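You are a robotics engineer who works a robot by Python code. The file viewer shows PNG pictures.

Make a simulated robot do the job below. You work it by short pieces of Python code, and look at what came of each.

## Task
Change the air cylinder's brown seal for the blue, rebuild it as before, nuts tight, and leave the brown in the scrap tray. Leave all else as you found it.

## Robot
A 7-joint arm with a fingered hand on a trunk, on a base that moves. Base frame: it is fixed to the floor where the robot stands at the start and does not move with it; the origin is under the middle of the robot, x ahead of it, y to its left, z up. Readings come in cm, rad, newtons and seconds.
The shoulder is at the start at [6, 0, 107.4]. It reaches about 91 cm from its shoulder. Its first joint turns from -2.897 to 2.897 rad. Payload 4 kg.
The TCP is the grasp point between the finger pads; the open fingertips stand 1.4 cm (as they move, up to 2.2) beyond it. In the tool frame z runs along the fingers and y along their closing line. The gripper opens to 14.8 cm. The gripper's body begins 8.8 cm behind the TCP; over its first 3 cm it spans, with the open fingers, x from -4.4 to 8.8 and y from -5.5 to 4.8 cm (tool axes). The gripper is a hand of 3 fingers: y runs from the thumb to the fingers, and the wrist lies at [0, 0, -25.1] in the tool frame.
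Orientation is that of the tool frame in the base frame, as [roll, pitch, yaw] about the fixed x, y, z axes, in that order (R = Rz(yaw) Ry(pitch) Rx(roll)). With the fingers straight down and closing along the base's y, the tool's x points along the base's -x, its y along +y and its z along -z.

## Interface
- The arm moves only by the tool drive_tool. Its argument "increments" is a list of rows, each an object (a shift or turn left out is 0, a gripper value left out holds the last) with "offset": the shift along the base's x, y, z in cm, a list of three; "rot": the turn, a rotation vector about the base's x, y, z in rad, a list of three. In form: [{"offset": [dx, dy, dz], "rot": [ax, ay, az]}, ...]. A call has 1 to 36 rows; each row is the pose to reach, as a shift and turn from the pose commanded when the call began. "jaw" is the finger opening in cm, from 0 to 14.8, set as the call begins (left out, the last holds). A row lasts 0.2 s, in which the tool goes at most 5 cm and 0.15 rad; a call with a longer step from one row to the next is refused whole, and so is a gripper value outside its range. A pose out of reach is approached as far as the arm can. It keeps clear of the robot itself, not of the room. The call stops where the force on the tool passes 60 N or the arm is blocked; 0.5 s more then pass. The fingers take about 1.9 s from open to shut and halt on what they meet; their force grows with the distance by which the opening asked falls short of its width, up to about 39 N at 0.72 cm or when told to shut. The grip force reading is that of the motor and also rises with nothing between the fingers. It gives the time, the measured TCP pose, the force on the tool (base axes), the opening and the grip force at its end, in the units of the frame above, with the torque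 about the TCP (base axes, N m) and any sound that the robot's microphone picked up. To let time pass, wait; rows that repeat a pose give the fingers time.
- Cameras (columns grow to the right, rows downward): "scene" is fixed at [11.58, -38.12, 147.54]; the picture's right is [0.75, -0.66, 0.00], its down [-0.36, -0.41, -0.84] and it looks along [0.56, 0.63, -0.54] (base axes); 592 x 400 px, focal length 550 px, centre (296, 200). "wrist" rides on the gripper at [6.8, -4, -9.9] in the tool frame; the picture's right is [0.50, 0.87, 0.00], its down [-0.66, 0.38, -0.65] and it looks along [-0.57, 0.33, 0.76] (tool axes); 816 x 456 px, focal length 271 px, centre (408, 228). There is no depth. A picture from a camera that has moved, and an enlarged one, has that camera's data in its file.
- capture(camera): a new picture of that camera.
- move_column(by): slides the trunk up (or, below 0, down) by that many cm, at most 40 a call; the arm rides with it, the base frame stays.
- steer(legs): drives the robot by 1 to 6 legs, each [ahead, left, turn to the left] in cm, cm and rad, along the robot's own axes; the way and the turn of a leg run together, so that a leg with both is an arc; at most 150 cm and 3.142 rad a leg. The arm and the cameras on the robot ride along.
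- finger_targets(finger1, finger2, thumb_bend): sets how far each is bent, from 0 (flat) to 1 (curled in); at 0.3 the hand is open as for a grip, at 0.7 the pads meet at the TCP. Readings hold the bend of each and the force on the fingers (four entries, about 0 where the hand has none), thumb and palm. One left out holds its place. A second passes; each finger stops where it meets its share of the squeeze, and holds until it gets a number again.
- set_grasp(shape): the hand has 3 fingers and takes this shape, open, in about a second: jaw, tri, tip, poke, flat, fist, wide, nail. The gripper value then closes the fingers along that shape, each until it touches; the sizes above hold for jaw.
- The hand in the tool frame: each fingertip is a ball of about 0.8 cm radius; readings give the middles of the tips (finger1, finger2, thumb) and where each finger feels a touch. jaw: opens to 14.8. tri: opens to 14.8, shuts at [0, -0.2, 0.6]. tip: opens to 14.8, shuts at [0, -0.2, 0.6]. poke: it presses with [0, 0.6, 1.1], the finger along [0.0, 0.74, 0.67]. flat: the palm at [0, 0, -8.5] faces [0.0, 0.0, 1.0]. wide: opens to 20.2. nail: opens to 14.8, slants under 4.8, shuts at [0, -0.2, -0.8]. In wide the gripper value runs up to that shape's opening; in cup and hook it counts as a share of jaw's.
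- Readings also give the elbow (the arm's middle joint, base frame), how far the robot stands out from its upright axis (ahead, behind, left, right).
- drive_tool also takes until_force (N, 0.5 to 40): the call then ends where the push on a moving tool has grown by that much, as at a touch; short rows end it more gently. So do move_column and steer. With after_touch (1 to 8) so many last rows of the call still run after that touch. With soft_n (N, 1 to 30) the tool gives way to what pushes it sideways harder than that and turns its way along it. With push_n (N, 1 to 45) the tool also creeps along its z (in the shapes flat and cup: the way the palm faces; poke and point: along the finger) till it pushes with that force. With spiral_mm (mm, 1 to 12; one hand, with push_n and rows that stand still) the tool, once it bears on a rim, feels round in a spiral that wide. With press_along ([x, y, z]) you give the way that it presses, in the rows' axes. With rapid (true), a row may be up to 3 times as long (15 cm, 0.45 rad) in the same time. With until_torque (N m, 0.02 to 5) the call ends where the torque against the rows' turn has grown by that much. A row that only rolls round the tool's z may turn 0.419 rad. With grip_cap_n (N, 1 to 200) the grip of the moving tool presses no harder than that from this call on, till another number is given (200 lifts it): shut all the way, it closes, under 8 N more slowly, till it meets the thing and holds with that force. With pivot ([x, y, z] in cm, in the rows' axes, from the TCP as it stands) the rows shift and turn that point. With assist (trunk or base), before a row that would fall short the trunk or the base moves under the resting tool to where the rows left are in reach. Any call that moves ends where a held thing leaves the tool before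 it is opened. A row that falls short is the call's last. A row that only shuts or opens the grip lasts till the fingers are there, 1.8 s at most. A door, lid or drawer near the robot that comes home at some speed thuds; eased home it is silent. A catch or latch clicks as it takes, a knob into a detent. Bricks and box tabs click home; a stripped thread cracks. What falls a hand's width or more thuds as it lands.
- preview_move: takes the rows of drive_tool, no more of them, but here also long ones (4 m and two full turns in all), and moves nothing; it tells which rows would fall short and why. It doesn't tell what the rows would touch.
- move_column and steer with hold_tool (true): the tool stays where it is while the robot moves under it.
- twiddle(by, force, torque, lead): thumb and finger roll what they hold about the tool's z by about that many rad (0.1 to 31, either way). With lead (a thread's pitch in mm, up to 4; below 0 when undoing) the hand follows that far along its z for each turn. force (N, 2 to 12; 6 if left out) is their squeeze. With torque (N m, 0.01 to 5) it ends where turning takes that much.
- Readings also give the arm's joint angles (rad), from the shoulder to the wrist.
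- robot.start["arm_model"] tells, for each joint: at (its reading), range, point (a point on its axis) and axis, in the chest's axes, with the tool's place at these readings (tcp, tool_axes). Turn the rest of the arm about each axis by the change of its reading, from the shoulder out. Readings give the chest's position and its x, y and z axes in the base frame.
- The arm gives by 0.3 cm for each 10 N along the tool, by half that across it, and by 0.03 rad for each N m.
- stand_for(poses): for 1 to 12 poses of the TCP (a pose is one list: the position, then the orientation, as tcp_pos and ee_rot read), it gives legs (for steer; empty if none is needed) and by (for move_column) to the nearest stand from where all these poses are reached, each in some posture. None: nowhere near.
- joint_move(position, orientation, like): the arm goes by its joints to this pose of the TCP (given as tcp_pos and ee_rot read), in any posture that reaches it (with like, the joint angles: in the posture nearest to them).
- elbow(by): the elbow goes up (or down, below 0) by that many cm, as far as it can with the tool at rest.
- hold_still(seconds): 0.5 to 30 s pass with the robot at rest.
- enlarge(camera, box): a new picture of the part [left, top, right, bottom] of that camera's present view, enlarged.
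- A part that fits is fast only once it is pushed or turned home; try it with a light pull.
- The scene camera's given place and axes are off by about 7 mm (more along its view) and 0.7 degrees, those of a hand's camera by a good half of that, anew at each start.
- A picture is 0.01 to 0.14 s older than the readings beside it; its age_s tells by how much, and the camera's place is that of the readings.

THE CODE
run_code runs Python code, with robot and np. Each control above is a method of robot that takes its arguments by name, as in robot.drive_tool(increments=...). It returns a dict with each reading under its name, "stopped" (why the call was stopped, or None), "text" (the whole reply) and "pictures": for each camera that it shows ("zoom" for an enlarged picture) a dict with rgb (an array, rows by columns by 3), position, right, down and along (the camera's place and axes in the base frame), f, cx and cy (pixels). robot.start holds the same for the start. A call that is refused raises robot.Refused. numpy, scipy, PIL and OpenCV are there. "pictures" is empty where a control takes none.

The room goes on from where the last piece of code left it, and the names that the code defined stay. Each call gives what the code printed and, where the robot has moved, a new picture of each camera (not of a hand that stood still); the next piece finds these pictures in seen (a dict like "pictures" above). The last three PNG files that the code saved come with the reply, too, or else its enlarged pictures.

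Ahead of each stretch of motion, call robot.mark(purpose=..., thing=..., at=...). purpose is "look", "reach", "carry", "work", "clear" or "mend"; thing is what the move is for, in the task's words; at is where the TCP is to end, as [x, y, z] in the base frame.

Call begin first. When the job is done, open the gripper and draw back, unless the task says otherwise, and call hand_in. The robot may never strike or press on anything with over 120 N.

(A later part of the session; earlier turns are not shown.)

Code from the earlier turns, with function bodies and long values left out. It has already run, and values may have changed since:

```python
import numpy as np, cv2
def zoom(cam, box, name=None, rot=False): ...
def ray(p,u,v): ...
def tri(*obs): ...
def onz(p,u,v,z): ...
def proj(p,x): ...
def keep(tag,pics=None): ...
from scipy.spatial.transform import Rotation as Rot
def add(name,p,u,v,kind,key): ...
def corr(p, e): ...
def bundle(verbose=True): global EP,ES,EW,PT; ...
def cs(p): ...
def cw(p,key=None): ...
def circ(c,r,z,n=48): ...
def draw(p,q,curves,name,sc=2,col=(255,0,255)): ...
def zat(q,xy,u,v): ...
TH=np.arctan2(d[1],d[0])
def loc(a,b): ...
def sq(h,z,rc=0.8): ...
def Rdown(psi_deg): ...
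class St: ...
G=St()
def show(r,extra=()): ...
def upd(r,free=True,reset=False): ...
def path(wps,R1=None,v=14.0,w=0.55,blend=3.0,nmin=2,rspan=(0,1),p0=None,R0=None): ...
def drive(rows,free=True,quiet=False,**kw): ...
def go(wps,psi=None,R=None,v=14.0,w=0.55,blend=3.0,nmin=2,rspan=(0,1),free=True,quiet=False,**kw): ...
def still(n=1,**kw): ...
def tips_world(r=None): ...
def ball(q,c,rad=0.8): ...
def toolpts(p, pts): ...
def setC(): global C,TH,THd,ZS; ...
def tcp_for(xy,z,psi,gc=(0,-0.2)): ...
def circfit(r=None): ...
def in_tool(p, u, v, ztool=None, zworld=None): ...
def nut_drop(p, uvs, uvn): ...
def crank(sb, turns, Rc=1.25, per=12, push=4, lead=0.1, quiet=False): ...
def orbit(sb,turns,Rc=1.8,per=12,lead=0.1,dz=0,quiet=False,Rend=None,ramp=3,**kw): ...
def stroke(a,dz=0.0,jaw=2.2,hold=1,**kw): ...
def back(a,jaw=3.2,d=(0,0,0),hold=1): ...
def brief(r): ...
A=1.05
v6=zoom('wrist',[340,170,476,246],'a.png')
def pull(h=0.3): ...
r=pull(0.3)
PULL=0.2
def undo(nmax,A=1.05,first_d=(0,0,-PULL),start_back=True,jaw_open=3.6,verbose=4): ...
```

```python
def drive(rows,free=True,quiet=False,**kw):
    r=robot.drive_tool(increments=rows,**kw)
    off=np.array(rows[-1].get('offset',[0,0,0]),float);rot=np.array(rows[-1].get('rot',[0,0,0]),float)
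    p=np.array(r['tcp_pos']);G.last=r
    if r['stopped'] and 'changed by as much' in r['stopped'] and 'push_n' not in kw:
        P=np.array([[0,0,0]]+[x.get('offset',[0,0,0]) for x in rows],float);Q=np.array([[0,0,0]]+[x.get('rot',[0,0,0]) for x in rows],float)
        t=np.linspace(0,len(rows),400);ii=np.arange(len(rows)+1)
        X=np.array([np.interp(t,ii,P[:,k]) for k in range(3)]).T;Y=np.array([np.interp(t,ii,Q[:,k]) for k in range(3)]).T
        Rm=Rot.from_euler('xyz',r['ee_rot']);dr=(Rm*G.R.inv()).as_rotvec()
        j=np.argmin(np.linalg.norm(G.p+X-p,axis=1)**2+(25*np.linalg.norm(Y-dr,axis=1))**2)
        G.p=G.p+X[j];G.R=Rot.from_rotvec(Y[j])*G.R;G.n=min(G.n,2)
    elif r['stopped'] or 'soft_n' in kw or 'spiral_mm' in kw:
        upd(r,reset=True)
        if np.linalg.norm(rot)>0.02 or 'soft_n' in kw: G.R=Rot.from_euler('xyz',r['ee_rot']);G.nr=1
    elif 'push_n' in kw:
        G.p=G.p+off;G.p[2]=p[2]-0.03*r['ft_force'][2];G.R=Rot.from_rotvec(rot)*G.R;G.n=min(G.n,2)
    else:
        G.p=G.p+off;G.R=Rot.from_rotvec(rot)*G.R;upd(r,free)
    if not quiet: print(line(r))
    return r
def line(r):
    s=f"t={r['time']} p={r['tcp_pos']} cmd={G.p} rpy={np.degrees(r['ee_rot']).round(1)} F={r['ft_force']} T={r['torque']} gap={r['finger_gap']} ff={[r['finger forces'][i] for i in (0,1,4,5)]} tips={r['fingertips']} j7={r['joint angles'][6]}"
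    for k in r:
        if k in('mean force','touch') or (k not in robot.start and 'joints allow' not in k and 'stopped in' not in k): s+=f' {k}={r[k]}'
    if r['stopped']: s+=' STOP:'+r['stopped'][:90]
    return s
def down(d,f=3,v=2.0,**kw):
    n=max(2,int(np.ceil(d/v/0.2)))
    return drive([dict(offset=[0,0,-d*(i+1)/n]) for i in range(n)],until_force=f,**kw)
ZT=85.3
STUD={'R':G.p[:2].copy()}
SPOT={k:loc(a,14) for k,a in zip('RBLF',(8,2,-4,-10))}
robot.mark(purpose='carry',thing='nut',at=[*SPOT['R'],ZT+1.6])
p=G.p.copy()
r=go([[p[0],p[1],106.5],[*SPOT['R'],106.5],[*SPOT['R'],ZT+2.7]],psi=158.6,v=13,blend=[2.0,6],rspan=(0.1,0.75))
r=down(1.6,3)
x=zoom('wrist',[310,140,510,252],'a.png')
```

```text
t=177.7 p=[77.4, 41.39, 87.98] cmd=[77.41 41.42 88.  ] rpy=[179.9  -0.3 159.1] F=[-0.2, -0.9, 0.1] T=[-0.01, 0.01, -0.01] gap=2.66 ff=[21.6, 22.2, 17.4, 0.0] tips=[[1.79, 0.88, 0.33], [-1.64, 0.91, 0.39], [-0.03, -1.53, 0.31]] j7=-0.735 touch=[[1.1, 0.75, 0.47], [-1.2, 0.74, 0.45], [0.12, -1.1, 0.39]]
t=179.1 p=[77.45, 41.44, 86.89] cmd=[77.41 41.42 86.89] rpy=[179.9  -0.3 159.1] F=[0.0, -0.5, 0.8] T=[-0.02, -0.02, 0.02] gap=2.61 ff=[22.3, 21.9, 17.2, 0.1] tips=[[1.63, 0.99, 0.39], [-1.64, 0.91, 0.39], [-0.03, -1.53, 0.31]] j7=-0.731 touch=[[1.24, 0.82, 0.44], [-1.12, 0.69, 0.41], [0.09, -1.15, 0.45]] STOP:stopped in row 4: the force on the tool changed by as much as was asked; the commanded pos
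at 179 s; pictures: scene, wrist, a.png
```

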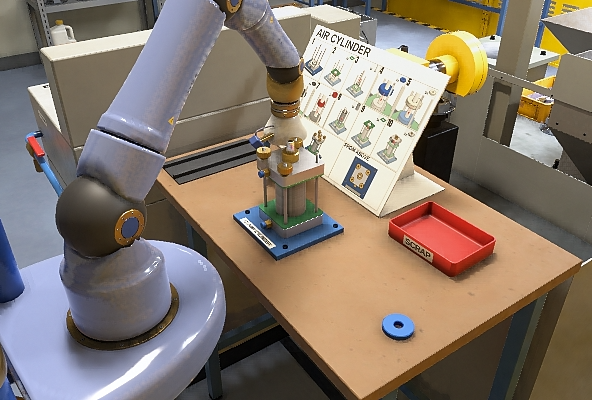

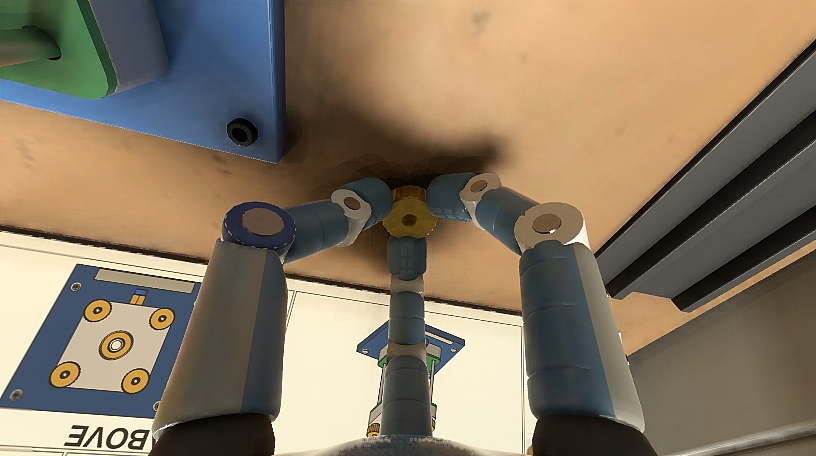

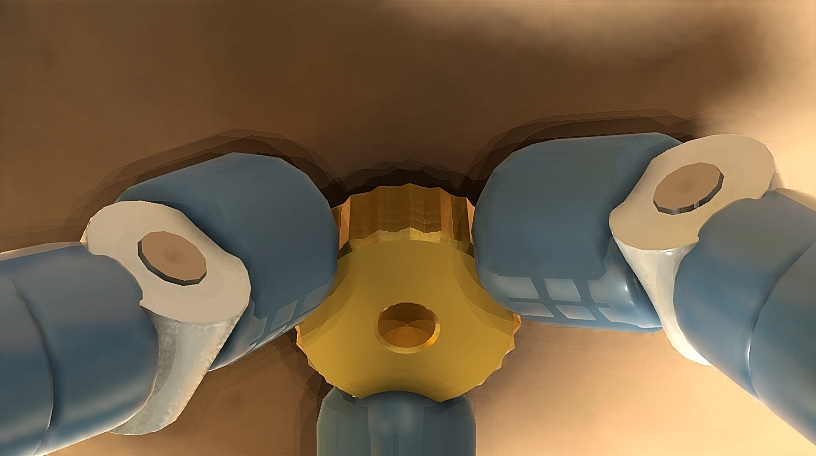

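```python
ex=np.array([np.cos(TH),np.sin(TH)]);ey=np.array([-np.sin(TH),np.cos(TH)])
STUD['R']=np.array([71.03,24.57]);STUD['B']=STUD['R']+7*ey;STUD['L']=STUD['B']-7*ex;STUD['F']=STUD['R']-7*ex
PLACED={'R':(G.p.copy(),158.6)}
def release_and_go(wps,psi=None,jaw=4.2,hold=3,**kw):
    v=kw.pop('v',14);bl=kw.pop('blend',3);rs=kw.pop('rspan',(0.15,0.85));R=kw.pop('R',None)
    rows=[dict(offset=[0,0,0])]*hold+path(wps,Rdown(psi) if psi is not None else R,v=v,blend=bl,rspan=rs)
    return drive(rows,jaw=jaw,**kw)
robot.mark(purpose='clear',thing='nut',at=[*G.p[:2],G.p[2]+4])
r=still(1,jaw=4.2,free=False,quiet=True)
robot.mark(purpose='reach',thing='nut',at=[*STUD['B'],101.4])
p=G.p.copy()
r=go([[p[0],p[1],105.5],[*STUD['B'],105.5],[*STUD['B'],101.4]],psi=158.6,v=12,blend=[4,2.0])
w1=zoom('wrist',[310,140,510,252],'a.png')
print(proj(cw(w1),[*STUD['B'],ZS]))
```

```text
t=183.5 p=[71.75, 31.45, 101.34] cmd=[ 71.81  31.5  101.38] rpy=[179.9  -0.3 158.6] F=[-0.7, -1.0, -0.4] T=[0.01, 0.02, 0.01] gap=4.24 ff=[0.0, 0.1, 0.0, 0.0] tips=[[2.45, 1.5, 0.58], [-2.41, 1.37, 0.53], [0.03, -2.83, 0.62]] j7=-0.949
[402.13 354.68]
at 183 s; pictures: scene, wrist, a.png
```

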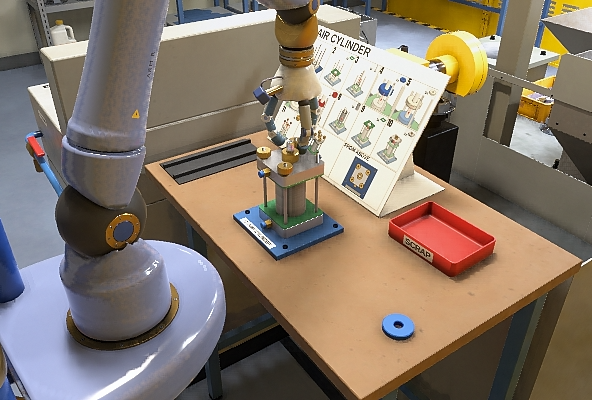

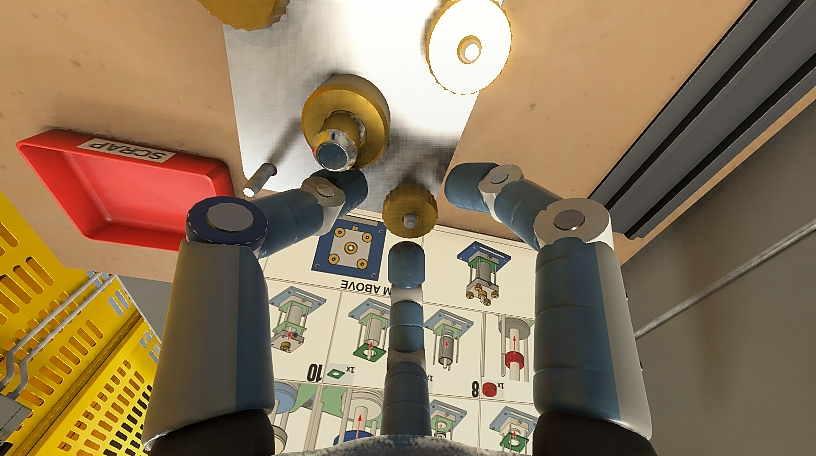

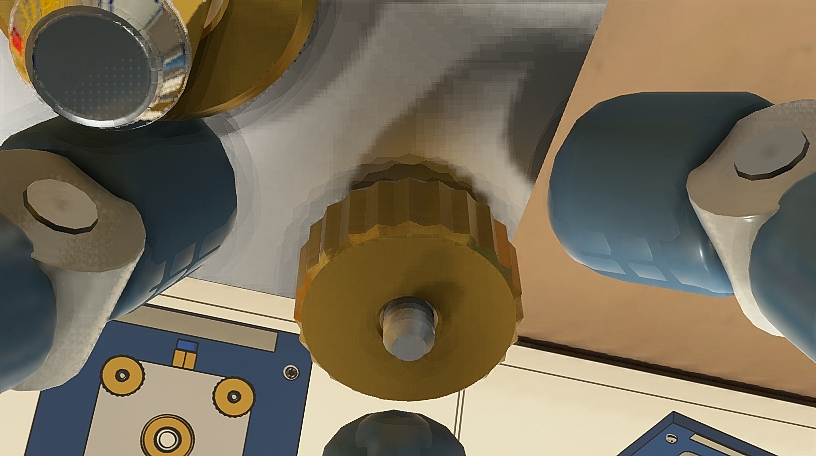

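```python
robot.mark(purpose='work',thing='nut',at=list(G.p))
r=still(1,jaw=2.1,free=False)
tot=0
for k in range(6):
    r=drive([dict(rot=[0,0,0.06])],free=False,quiet=True);tot+=0.06
    print(round(tot,2),brief(r),r['fingertips'],np.degrees(r['ee_rot'][2]).round(1))
    if k>=2 and abs(r['torque'][2])<0.07: break
r=stroke(1.05-tot,0.017,jaw=2.2,hold=0);print(brief(r))
```

```text
t=185.5 p=[71.79, 31.53, 101.23] cmd=[ 71.81  31.5  101.38] rpy=[180.   -0.3 158.5] F=[-2.9, 0.4, -0.7] T=[0.0, -0.03, -0.03] gap=2.57 ff=[16.5, 13.9, 14.1, 0.1] tips=[[1.66, 0.87, 0.56], [-1.64, 0.96, 0.47], [-0.05, -1.58, 0.35]] j7=-0.949 mean force=[-0.94, 0.48, -0.11] touch=[[1.14, 0.72, 0.57], [-1.06, 0.69, 0.38], [-0.04, -1.07, 0.43]]
0.06 t=186.2 F=[-3.2, 2.0, 0.1] Tz=-0.01 gap=2.57 ff=[22.2, 19.2, 0.0, 0.1, 18.5, 0.0] r=1.79 c=[-0.01  0.21] z=101.21  [[1.66, 0.87, 0.56], [-1.64, 0.96, 0.47], [-0.05, -1.58, 0.35]] 162.1
0.12 t=187.0 F=[-0.6, 1.5, 0.7] Tz=0.0 gap=2.47 ff=[15.6, 13.8, 0.1, 0.0, 11.6, 0.0] r=1.79 c=[-0.01  0.21] z=101.25  [[1.66, 0.87, 0.56], [-1.67, 0.9, 0.5], [-0.05, -1.58, 0.35]] 165.5
0.18 t=187.7 F=[-1.8, 0.9, 0.0] Tz=-0.02 gap=2.5 ff=[17.0, 14.7, 0.0, 0.0, 12.6, 0.1] r=1.77 c=[0.03 0.19] z=101.26  [[1.66, 0.87, 0.56], [-1.59, 0.91, 0.37], [-0.05, -1.58, 0.35]] 168.8
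t=189.3 F=[0.5, 1.2, -0.8] Tz=-0.01 gap=2.5 ff=[9.5, 9.5, 0.0, 0.1, 5.2, 0.1] r=1.83 c=[-0.08  0.25] z=101.4
at 189 s; pictures: scene, wrist
```

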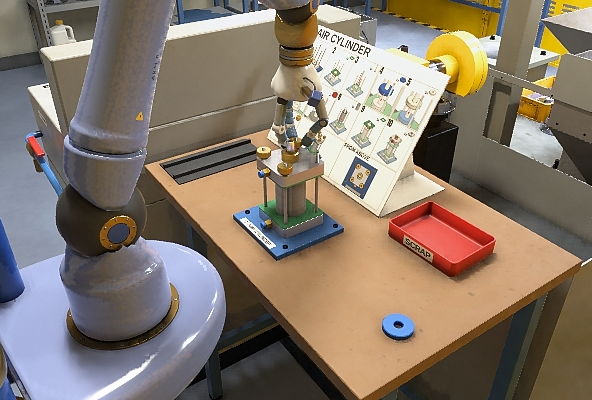

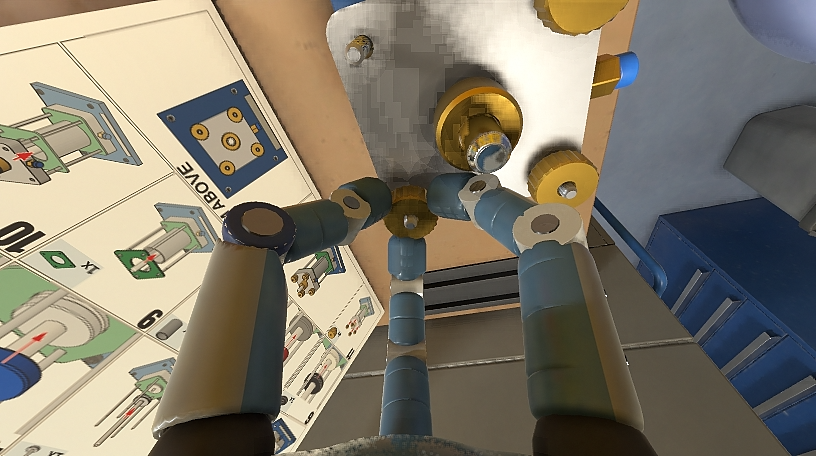

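```python
def ratchet(n,A=1.05,sign=1,jaw_open=3.6,jaw_close=2.2,verbose=6,start_back=True):
    for i in range(n):
        if i>0 or start_back:
            r=back(sign*A,jaw=jaw_open)
            if i%verbose==0: print('b',brief(r))
            if r['stopped']: print('STOP',brief(r));return False
        r=stroke(sign*A,sign*0.1*A/6.283,jaw=jaw_close)
        if i%verbose==0: print('s',i,brief(r))
        if r['stopped']: print('STOP',brief(r));return False
    return True
if ratchet(24):
    print(undo(12,first_d=(0,0,0),verbose=1))
print(G.p)
v7=zoom('wrist',[340,170,476,246],'a.png')
```

```text
b t=192.0 F=[-0.1, -0.9, 0.7] Tz=0.02 gap=3.57 ff=[0.0, 0.1, 0.0, 0.1, 0.0, 0.1] r=2.60 c=[0.04 0.12] z=101.35 
s 0 t=193.9 F=[1.8, 2.4, -0.3] Tz=-0.03 gap=2.69 ff=[22.6, 21.5, 0.0, 0.0, 20.5, 0.0] r=1.75 c=[0.02 0.01] z=101.34 
b t=217.4 F=[0.2, 0.0, -0.5] Tz=0.0 gap=3.62 ff=[0.1, 0.0, 0.0, 0.0, 0.1, 0.0] r=2.60 c=[-0.03  0.13] z=101.62 
s 6 t=219.3 F=[0.6, -1.3, -1.0] Tz=-0.04 gap=2.52 ff=[15.4, 15.6, 0.0, 0.0, 14.3, 0.0] r=1.77 c=[-0.05  0.05] z=101.53 
b t=243.2 F=[0.1, 0.1, -0.7] Tz=0.0 gap=3.52 ff=[0.0, 0.0, 0.1, 0.0, 0.1, 0.0] r=2.57 c=[0.02 0.  ] z=101.64 
s 12 t=244.8 F=[0.2, 4.0, -0.7] Tz=-0.02 gap=2.53 ff=[17.3, 15.7, 0.0, 0.1, 14.0, 0.1] r=1.76 c=[0.01 0.07] z=101.62 
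b t=265.8 F=[-0.4, 0.2, 0.9] Tz=-0.01 gap=3.46 ff=[0.0, 0.1, 0.0, 0.0, 0.5, 0.0] r=2.14 c=[0.04 0.16] z=101.71 
s 18 t=267.8 F=[0.5, 1.8, 0.5] Tz=-0.03 gap=2.78 ff=[25.9, 30.5, 0.0, 0.1, 27.4, 0.1] r=1.76 c=[-0.12 -0.02] z=101.7 
b t=290.6 F=[0.4, -0.5, 0.7] Tz=-0.02 gap=3.5 ff=[0.1, 0.0, 0.0, 0.1, 0.0, 0.1] r=2.53 c=[0.03 0.02] z=101.88 
s 0 t=292.2 F=[1.5, 1.8, -3.9] Tz=-0.06 gap=2.52 ff=[12.2, 16.0, 0.0, 0.0, 11.9, 0.0] r=1.86 c=[-0.05  0.19] z=101.88 
b t=295.2 F=[0.8, -0.3, -0.6] Tz=-0.04 gap=3.72 ff=[0.0, 0.0, 0.0, 0.1, 0.1, 0.0] r=2.56 c=[ 0.02 -0.12] z=101.86 
s 1 t=297.1 F=[0.2, 2.6, 2.7] Tz=-0.02 gap=2.59 ff=[17.2, 18.4, 0.1, 0.0, 13.0, 0.0] r=1.52 c=[-0.04  0.33] z=102.25 
light 1 t=297.1 F=[0.2, 2.6, 2.7] Tz=-0.02 gap=2.59 ff=[17.2, 18.4, 0.1, 0.0, 13.0, 0.0] r=1.52 c=[-0.04  0.33] z=102.25 
('light', 2)
[ 71.8   31.49 102.1 ]
at 297 s; pictures: scene, wrist, a.png
```

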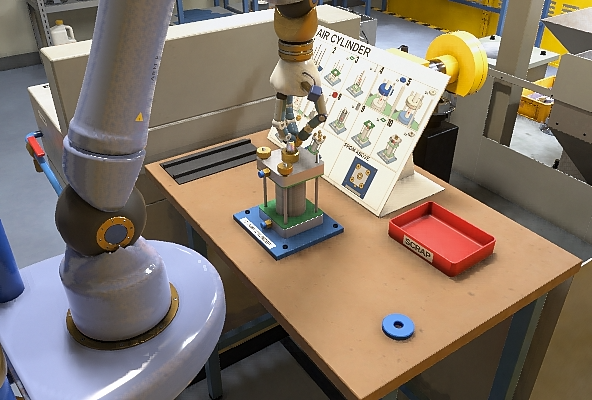

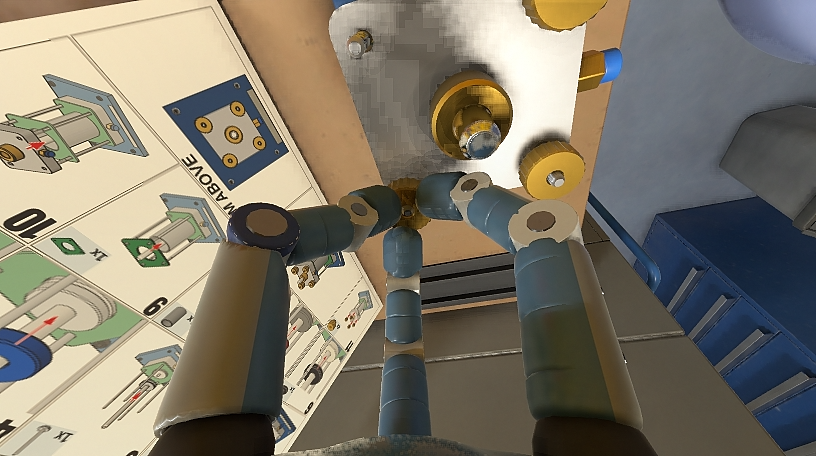

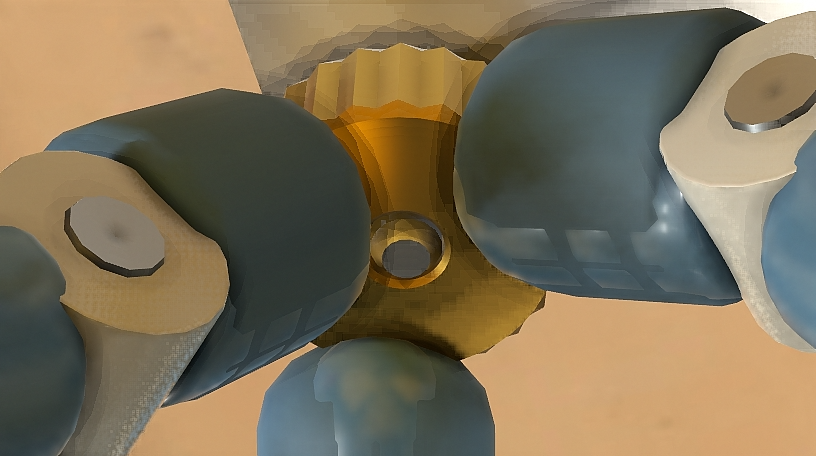

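```python
print('protrusion',nut_drop(v7,(406,258),(409,248)))
robot.mark(purpose='work',thing='nut',at=[G.p[0],G.p[1],101.55])
r=drive([dict(offset=[0,0,0])]+[dict(offset=[0,0,-0.6*f*f],rot=[0,0,-1.05*f]) for f in (0.3,0.65,0.9,1.0)],jaw=3.7,quiet=True);print(brief(r))
print(undo(10,start_back=False,verbose=1))
print(G.p)
v7=zoom('wrist',[340,170,476,246],'a.png')
```

```text
protrusion 0.133
Traceback (most recent call last):
  File "code38", line 4, in <module>
    r=drive([dict(offset=[0,0,0])]+[dict(offset=[0,0,-0.6*f*f],rot=[0,0,-1.05*f]) for f in (0.3,0.65,0.9,1.0)],jaw=3.7,quiet=True);print(brief(r))
  File "code34", line 3, in drive
    r=robot.drive_tool(increments=rows,**kw)
Refused: row 3 steps farther than a row can; nothing moved
at 297 s; pictures: scene, wrist
```

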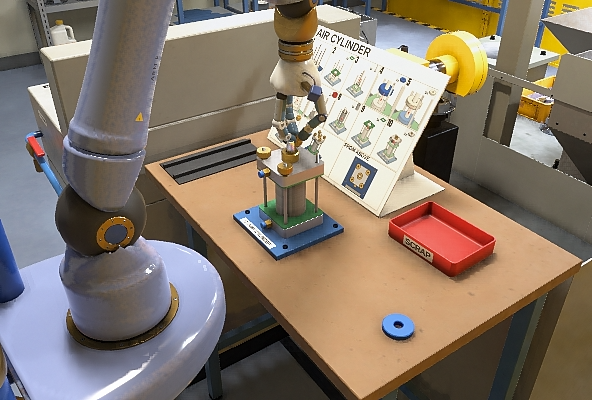

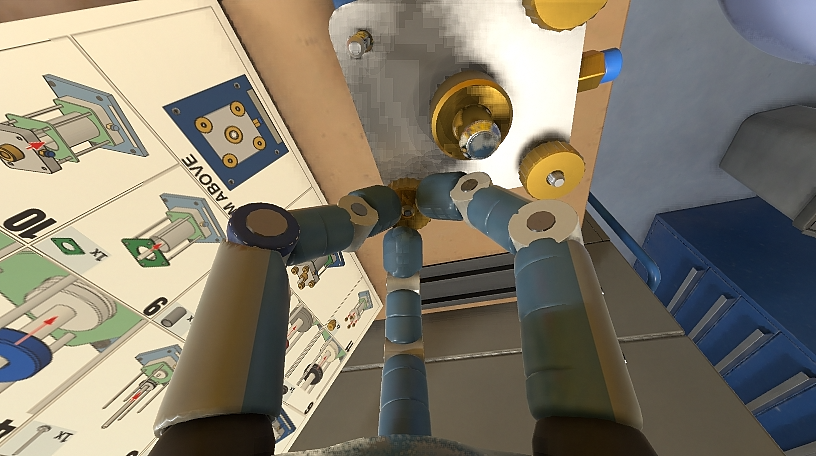

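```python
r=drive([dict(offset=[0,0,0])]+[dict(offset=[0,0,-0.6*f],rot=[0,0,-1.05*f]) for f in np.arange(1,9)/8],jaw=3.7,quiet=True);print(brief(r))
print(undo(10,start_back=False,verbose=1))
print(G.p)
v7=zoom('wrist',[340,170,476,246],'a.png')
```

```text
t=300.8 F=[0.5, 0.1, 1.1] Tz=0.03 gap=3.58 ff=[0.0, 0.0, 0.1, 0.0, 0.0, 0.0] r=2.67 c=[0.07 0.01] z=101.56 
s 0 t=302.5 F=[0.2, -1.0, 0.5] Tz=0.02 gap=2.36 ff=[7.4, 7.6, 0.0, 0.1, 6.9, 0.0] r=1.90 c=[-0.04  0.12] z=101.77 
light 0 t=302.5 F=[0.2, -1.0, 0.5] Tz=0.02 gap=2.36 ff=[7.4, 7.6, 0.0, 0.1, 6.9, 0.0] r=1.90 c=[-0.04  0.12] z=101.77 
('light', 1)
[ 71.8   31.47 101.73]
at 302 s; pictures: scene, wrist, a.png
```

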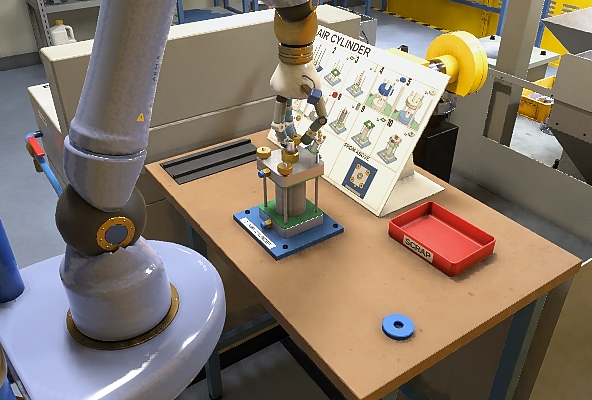

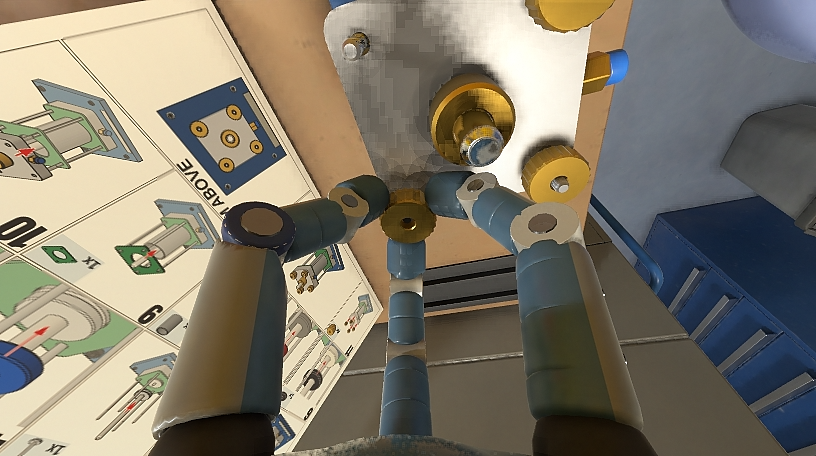

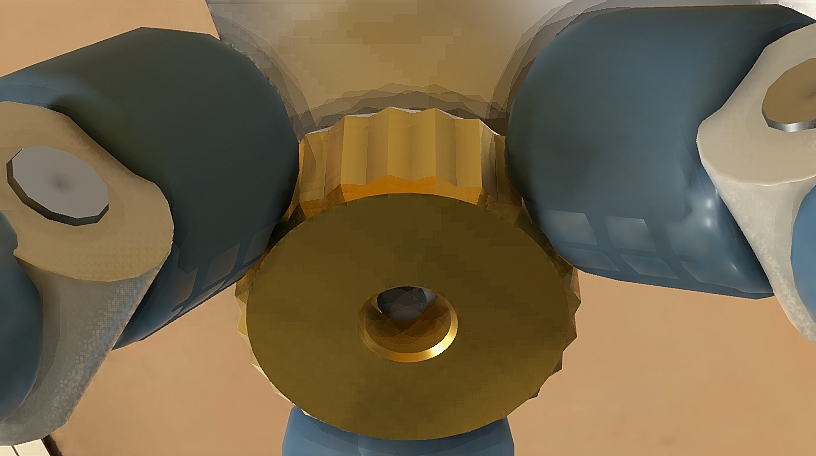

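```python
STUD['B']=G.p[:2].copy()
def put_nut(k,psi):
    robot.mark(purpose='carry',thing='nut',at=[*SPOT[k],ZT+1.4])
    p=G.p.copy()
    r=go([[p[0],p[1],106.5],[*SPOT[k],106.5],[*SPOT[k],ZT+2.3]],psi=psi,v=12,blend=[2.0,5],rspan=(0.12,0.75),quiet=True)
    print(brief(r))
    r=down(1.4,3,quiet=True);print(brief(r),G.p)
    PLACED[k]=(G.p.copy(),psi)
    x=zoom('wrist',[310,140,510,252],'b.png')
    robot.mark(purpose='clear',thing='nut',at=[*G.p[:2],G.p[2]+4])
    r=still(1,jaw=4.2,free=False,quiet=True)
def to_nut(k,psi):
    robot.mark(purpose='reach',thing='nut',at=[*STUD[k],101.35])
    p=G.p.copy()
    r=go([[p[0],p[1],106],[*STUD[k],106],[*STUD[k],101.35]],psi=psi,v=12,blend=[4,2.0])
    w1=zoom('wrist',[310,140,510,252],'a.png')
    print(proj(cw(w1),[*STUD[k],ZS]))
put_nut('B',128.6)
to_nut('L',128.6)
```

```text
t=307.4 F=[-0.1, 0.1, -0.5] Tz=-0.01 gap=2.37 ff=[7.9, 8.1, 0.0, 0.0, 7.1, 0.0] r=1.90 c=[-0.04  0.12] z=87.62 
t=308.9 F=[-0.1, 0.3, -0.9] Tz=0.0 gap=2.39 ff=[9.1, 9.1, 0.0, 0.0, 7.6, 0.1] r=1.89 c=[-0.03  0.14] z=86.54 stopped in row 4: the force on the tool changed by as much as was asked; the commanded pose now lies on the row's line, as far along as the tool got [71.46 42.13 86.54]
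t=313.9 p=[64.92, 32.27, 101.27] cmd=[ 64.89  32.31 101.32] rpy=[179.9  -0.3 128.8] F=[0.7, -0.2, 0.0] T=[0.02, -0.01, 0.02] gap=4.31 ff=[0.1, 0.0, 0.0, 0.0] tips=[[2.63, 1.44, 0.66], [-2.35, 1.4, 0.61], [-0.01, -2.87, 0.58]] j7=-0.398
[396.66 356.82]
at 314 s; pictures: scene, wrist, b.png, a.png
```

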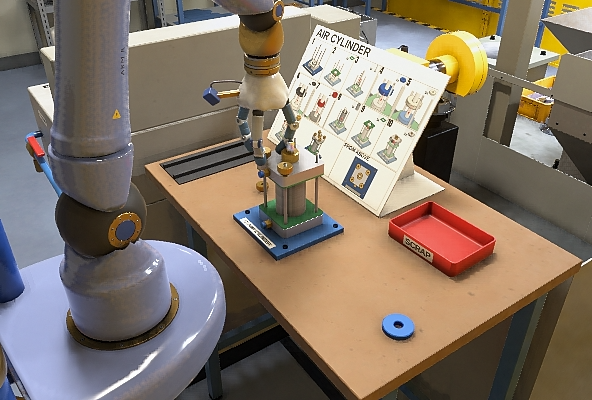

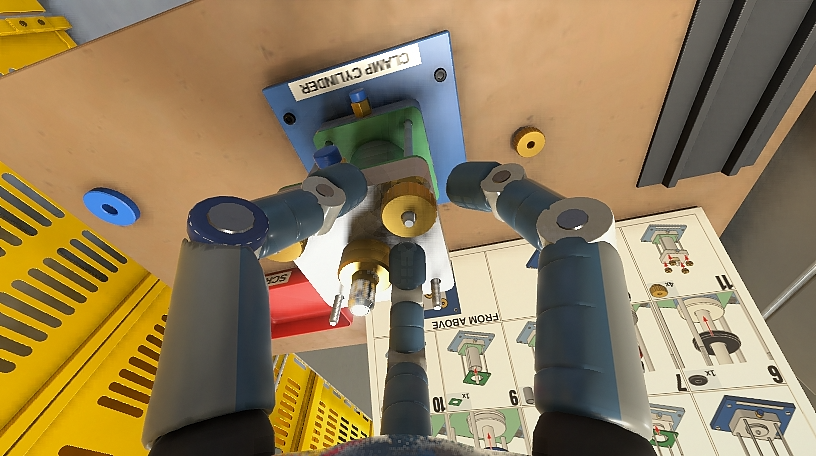

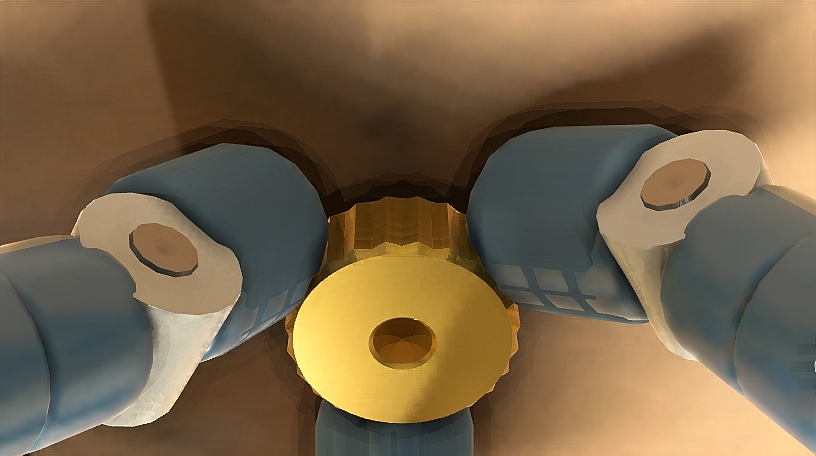

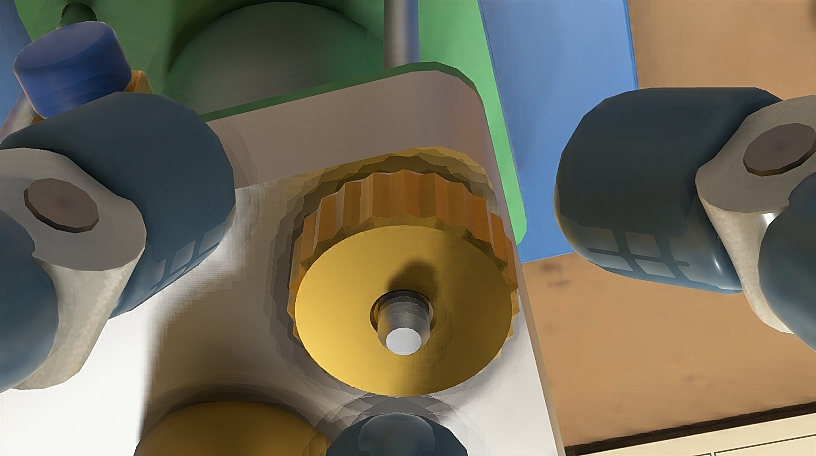

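```python
def ratchet(n,A=1.05,sign=1,jaw_open=3.6,jaw_close=2.2,verbose=8,start_back=True,follow=1.0):
    for i in range(n):
        if i>0 or start_back:
            r=back(sign*A,jaw=jaw_open)
            if i%verbose==1: print('b',brief(r))
            if r['stopped']: print('STOP',brief(r));return False
        r=stroke(sign*A,follow*sign*0.1*A/6.283,jaw=jaw_close)
        if i%verbose==0: print('s',i,brief(r))
        if r['stopped']: print('STOP',brief(r));return False
    return True
robot.mark(purpose='work',thing='nut',at=list(G.p))
if ratchet(26,start_back=False,follow=0.45):
    print(undo(10,first_d=(0,0,0),verbose=1))
print(G.p)
v7=zoom('wrist',[340,170,476,246],'a.png')
```

```text
s 0 t=315.8 F=[-1.0, 3.7, -0.3] Tz=-0.05 gap=2.62 ff=[19.8, 21.8, 0.1, 0.0, 19.3, 0.0] r=1.77 c=[0.01 0.05] z=101.22 
b t=318.3 F=[-0.4, 0.2, -0.1] Tz=0.02 gap=3.49 ff=[0.0, 0.0, 0.1, 0.0, 0.1, 0.1] r=2.57 c=[-0.05 -0.  ] z=101.18 
s 8 t=348.1 F=[0.6, 1.4, -0.1] Tz=-0.01 gap=2.51 ff=[11.9, 9.2, 0.0, 0.0, 10.3, 0.0] r=1.84 c=[0.1 0. ] z=101.37 
b t=350.2 F=[0.4, -0.6, -0.4] Tz=0.0 gap=3.75 ff=[0.0, 0.1, 0.1, 0.0, 0.0, 0.0] r=2.57 c=[0.02 0.  ] z=101.44 
s 16 t=381.1 F=[1.6, 1.3, -0.3] Tz=-0.03 gap=2.46 ff=[15.1, 14.9, 0.1, 0.0, 14.0, 0.0] r=1.86 c=[0.04 0.04] z=101.33 
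b t=383.2 F=[0.0, 0.2, 0.3] Tz=0.05 gap=3.56 ff=[0.1, 0.0, 0.0, 0.0, 0.0, 0.0] r=2.59 c=[ 0.   -0.12] z=101.48 
s 24 t=413.3 F=[0.0, 0.5, -0.9] Tz=-0.02 gap=2.39 ff=[7.8, 7.1, 0.1, 0.1, 6.9, 0.0] r=1.81 c=[0.14 0.04] z=101.43 
b t=415.4 F=[-0.3, 0.4, 0.6] Tz=0.0 gap=3.66 ff=[0.0, 0.0, 0.0, 0.1, 0.0, 0.0] r=2.55 c=[ 0.04 -0.06] z=101.53 
b t=419.2 F=[1.0, 0.7, 0.1] Tz=0.01 gap=3.54 ff=[0.1, 0.1, 0.0, 0.0, 0.0, 0.0] r=2.55 c=[-0.   -0.06] z=101.7 
s 0 t=420.9 F=[0.5, 0.0, 0.5] Tz=0.01 gap=2.54 ff=[15.8, 16.2, 0.0, 0.0, 16.5, 0.0] r=1.78 c=[ 0.03 -0.03] z=101.68 
light 0 t=420.9 F=[0.5, 0.0, 0.5] Tz=0.01 gap=2.54 ff=[15.8, 16.2, 0.0, 0.0, 16.5, 0.0] r=1.78 c=[ 0.03 -0.03] z=101.68 
('light', 1)
[ 64.82  32.34 101.77]
at 421 s; pictures: scene, wrist, a.png
```

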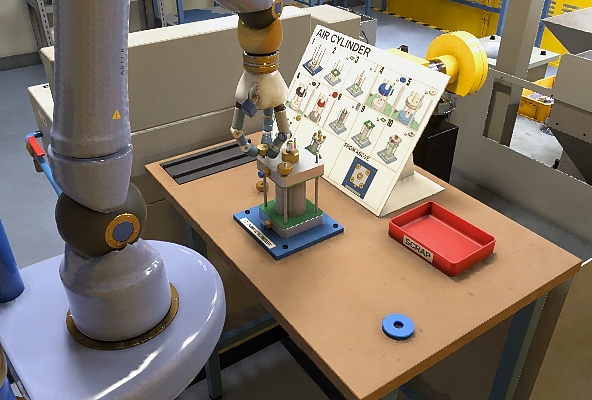

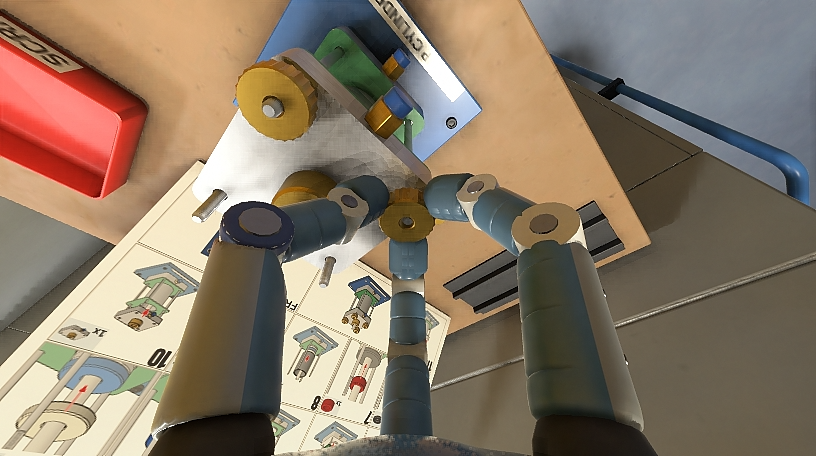

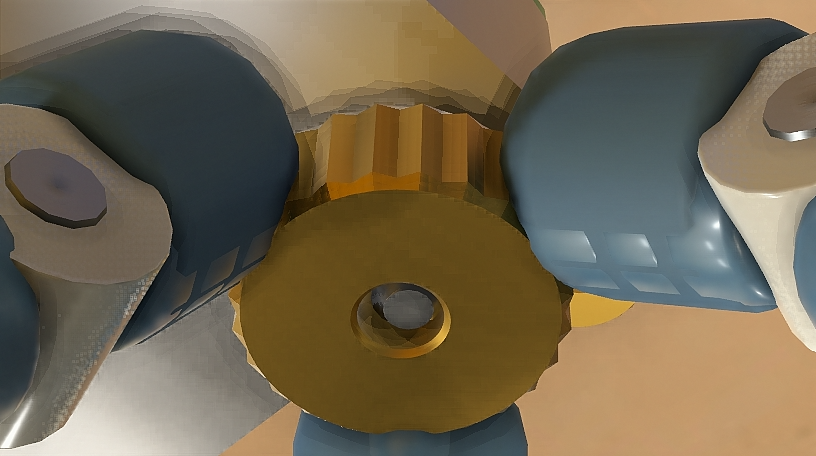

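```python
STUD['L']=G.p[:2].copy()
STUD['F']=(STUD['F']+STUD['L']-7*ey)/2
put_nut('L',118.6)
to_nut('F',98.6)
```

```text
t=425.0 F=[0.4, 0.3, -0.6] Tz=0.04 gap=2.53 ff=[8.6, 11.5, 0.0, 0.1, 11.8, 0.1] r=1.80 c=[ 0.01 -0.05] z=87.56 
t=426.4 F=[0.2, -0.2, -0.8] Tz=0.01 gap=2.53 ff=[10.9, 13.1, 0.0, 0.1, 14.1, 0.0] r=1.80 c=[-0.12 -0.05] z=86.54 stopped in row 4: the force on the tool changed by as much as was asked; the commanded pose now lies on the row's line, as far along as the tool got [65.5  42.82 86.54]
t=431.6 p=[63.9, 25.27, 101.58] cmd=[ 64.    25.34 101.43] rpy=[-179.8   -0.2   98.9] F=[0.2, -1.3, -0.5] T=[-0.01, 0.01, -0.01] gap=4.11 ff=[0.0, 0.0, 0.1, 0.1] tips=[[2.51, 1.42, 0.64], [-2.48, 1.45, 0.58], [-0.05, -2.89, 0.61]] j7=-0.082
[414.07 320.32]
at 432 s; pictures: scene, wrist, b.png, a.png
```

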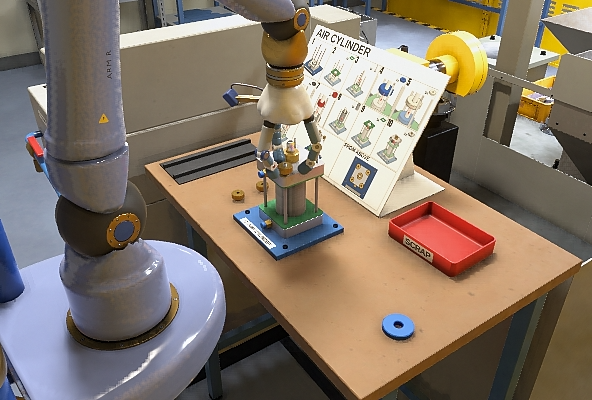

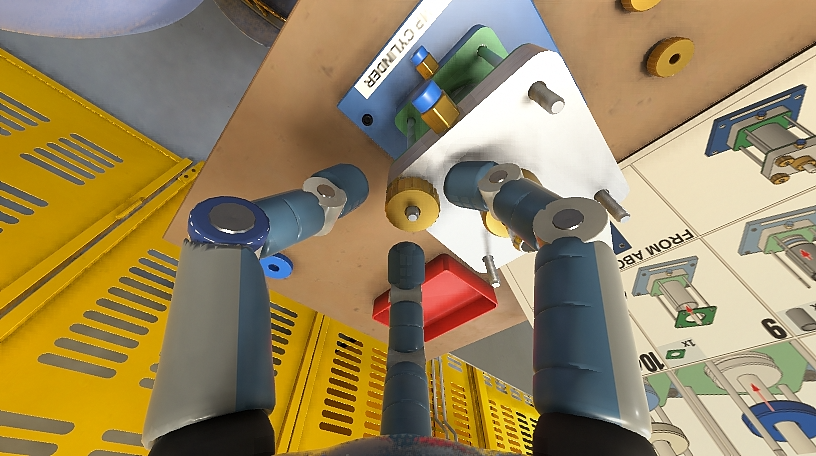

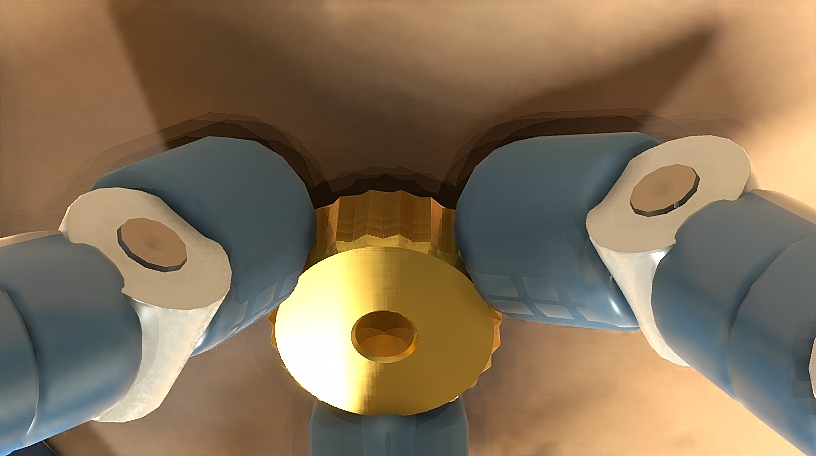

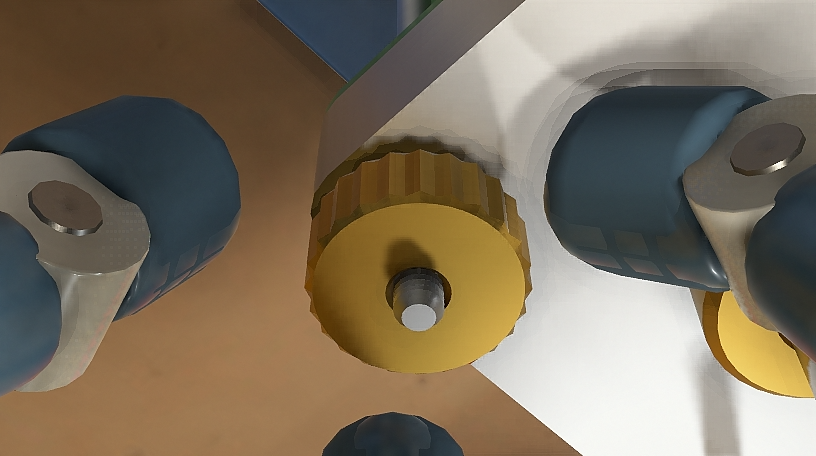

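```python
w1=zoom('wrist',[310,140,510,252])
G.p[2]=101.55
s=in_tool(w1,419,316,-(ZS-G.p[2]));s0=in_tool(w1,404,344,-(ZS-101.33));print(s,s0)
d=G.R.apply(np.r_[(s-s0)[:2],0]);print(d)
robot.mark(purpose='work',thing='nut',at=[G.p[0]+d[0],G.p[1]+d[1],101.33])
r=go([[G.p[0]+d[0],G.p[1]+d[1],101.33]],v=2,quiet=True);print(brief(r))
if ratchet(26,start_back=False,follow=0.45):
    print(undo(10,first_d=(0,0,0),verbose=1))
print(G.p)
v7=zoom('wrist',[340,170,476,246],'a.png')
```

```text
[ 0.47  0.05 -0.24] [ 0.19  0.01 -0.46]
[-0.01  0.28  0.  ]
t=432.5 F=[0.7, -0.5, 0.4] Tz=-0.01 gap=4.11 ff=[0.0, 0.0, 0.1, 0.0, 0.1, 0.0] r=2.88 c=[ 0.01 -0.01] z=101.33 
s 0 t=434.6 F=[-1.7, 1.3, 1.1] Tz=-0.02 gap=2.24 ff=[2.0, 2.5, 0.1, 0.0, 3.2, 0.1] r=1.65 c=[-0.08 -0.07] z=101.15 
b t=436.6 F=[0.3, 0.2, -0.3] Tz=0.0 gap=3.56 ff=[0.0, 0.1, 0.1, 0.1, 0.1, 0.0] r=2.51 c=[-0.05 -0.05] z=101.15 
s 8 t=467.8 F=[-3.2, -0.6, -0.1] Tz=-0.03 gap=2.58 ff=[16.7, 18.2, 0.1, 0.0, 21.7, 0.0] r=1.85 c=[-0.2  -0.05] z=101.27 
b t=469.8 F=[-0.2, -0.5, 0.5] Tz=0.02 gap=3.67 ff=[0.0, 0.1, 0.0, 0.0, 0.0, 0.1] r=2.52 c=[-0.02  0.12] z=101.29 
s 16 t=501.2 F=[-0.3, 0.2, 0.3] Tz=-0.01 gap=2.79 ff=[17.5, 16.8, 0.1, 0.1, 18.2, 0.0] r=1.80 c=[-0.04 -0.14] z=101.31 
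b t=503.9 F=[0.3, -0.1, 0.3] Tz=-0.03 gap=3.71 ff=[0.0, 0.0, 0.1, 0.0, 0.0, 0.1] r=2.52 c=[-0.07  0.03] z=101.27 
s 24 t=534.1 F=[-1.1, -0.7, -0.3] Tz=-0.01 gap=2.48 ff=[11.7, 13.3, 0.0, 0.1, 14.8, 0.0] r=1.84 c=[-0.14 -0.11] z=101.48 
b t=536.2 F=[0.8, 0.6, 0.0] Tz=0.01 gap=3.76 ff=[0.0, 0.0, 0.0, 0.0, 0.1, 0.0] r=2.53 c=[ 0.   -0.03] z=101.38 
b t=540.0 F=[0.0, -0.5, -0.3] Tz=-0.01 gap=3.69 ff=[0.0, 0.4, 0.0, 0.0, 0.1, 0.0] r=2.11 c=[ 0.01 -0.01] z=101.68 
s 0 t=541.4 F=[-4.6, -2.4, -0.2] Tz=-0.01 gap=2.8 ff=[27.8, 27.1, 0.0, 0.1, 28.3, 0.1] r=1.77 c=[-0.1   0.02] z=101.71 
light 0 t=541.4 F=[-4.6, -2.4, -0.2] Tz=-0.01 gap=2.8 ff=[27.8, 27.1, 0.0, 0.1, 28.3, 0.1] r=1.77 c=[-0.1   0.02] z=101.71 
('light', 1)
[ 64.08  25.65 101.7 ]
at 541 s; pictures: scene, wrist, a.png
```

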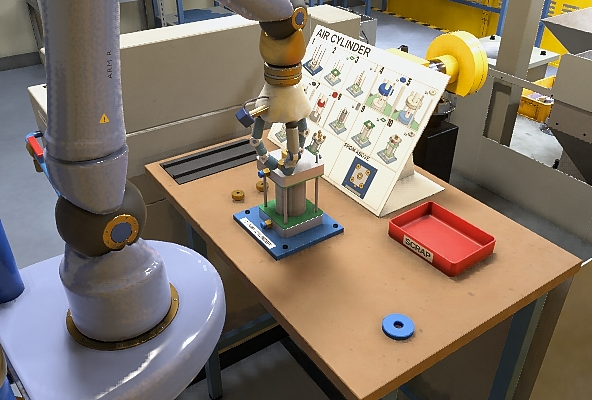

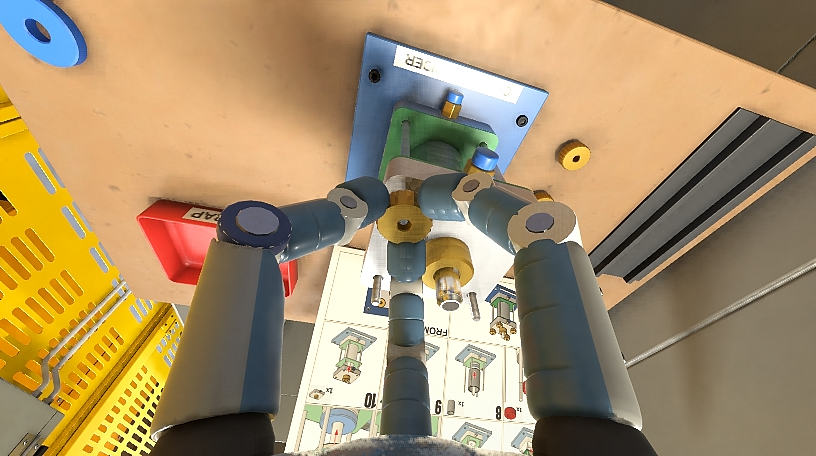

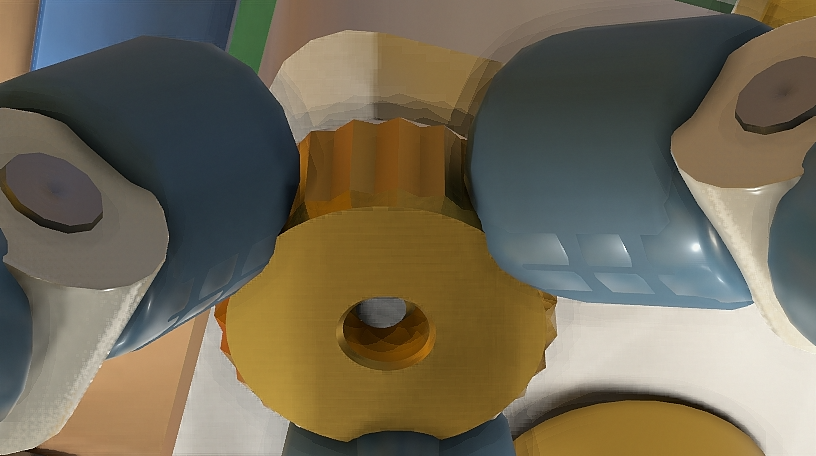

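```python
STUD['F']=G.p[:2]+[-0.05,-0.05]
print(STUD)
put_nut('F',143.6)
k1=zoom('scene',[150,130,270,211],'a.png')
```

```text
{'R': array([71.03, 24.57]), 'B': array([71.8 , 31.47]), 'L': array([64.82, 32.34]), 'F': array([64.03, 25.6 ])}
t=545.2 F=[-0.3, 0.6, -0.5] Tz=0.02 gap=2.79 ff=[26.2, 28.1, 0.0, 0.0, 24.4, 0.1] r=1.75 c=[-0.18  0.15] z=87.6 
t=546.6 F=[0.2, 0.5, -0.8] Tz=-0.04 gap=2.79 ff=[25.6, 28.1, 0.0, 0.0, 23.1, 0.1] r=1.79 c=[-0.2   0.05] z=86.57 stopped in row 4: the force on the tool changed by as much as was asked; the commanded pose now lies on the row's line, as far along as the tool got [59.52 43.49 86.57]
at 548 s; pictures: scene, wrist, b.png, a.png
```

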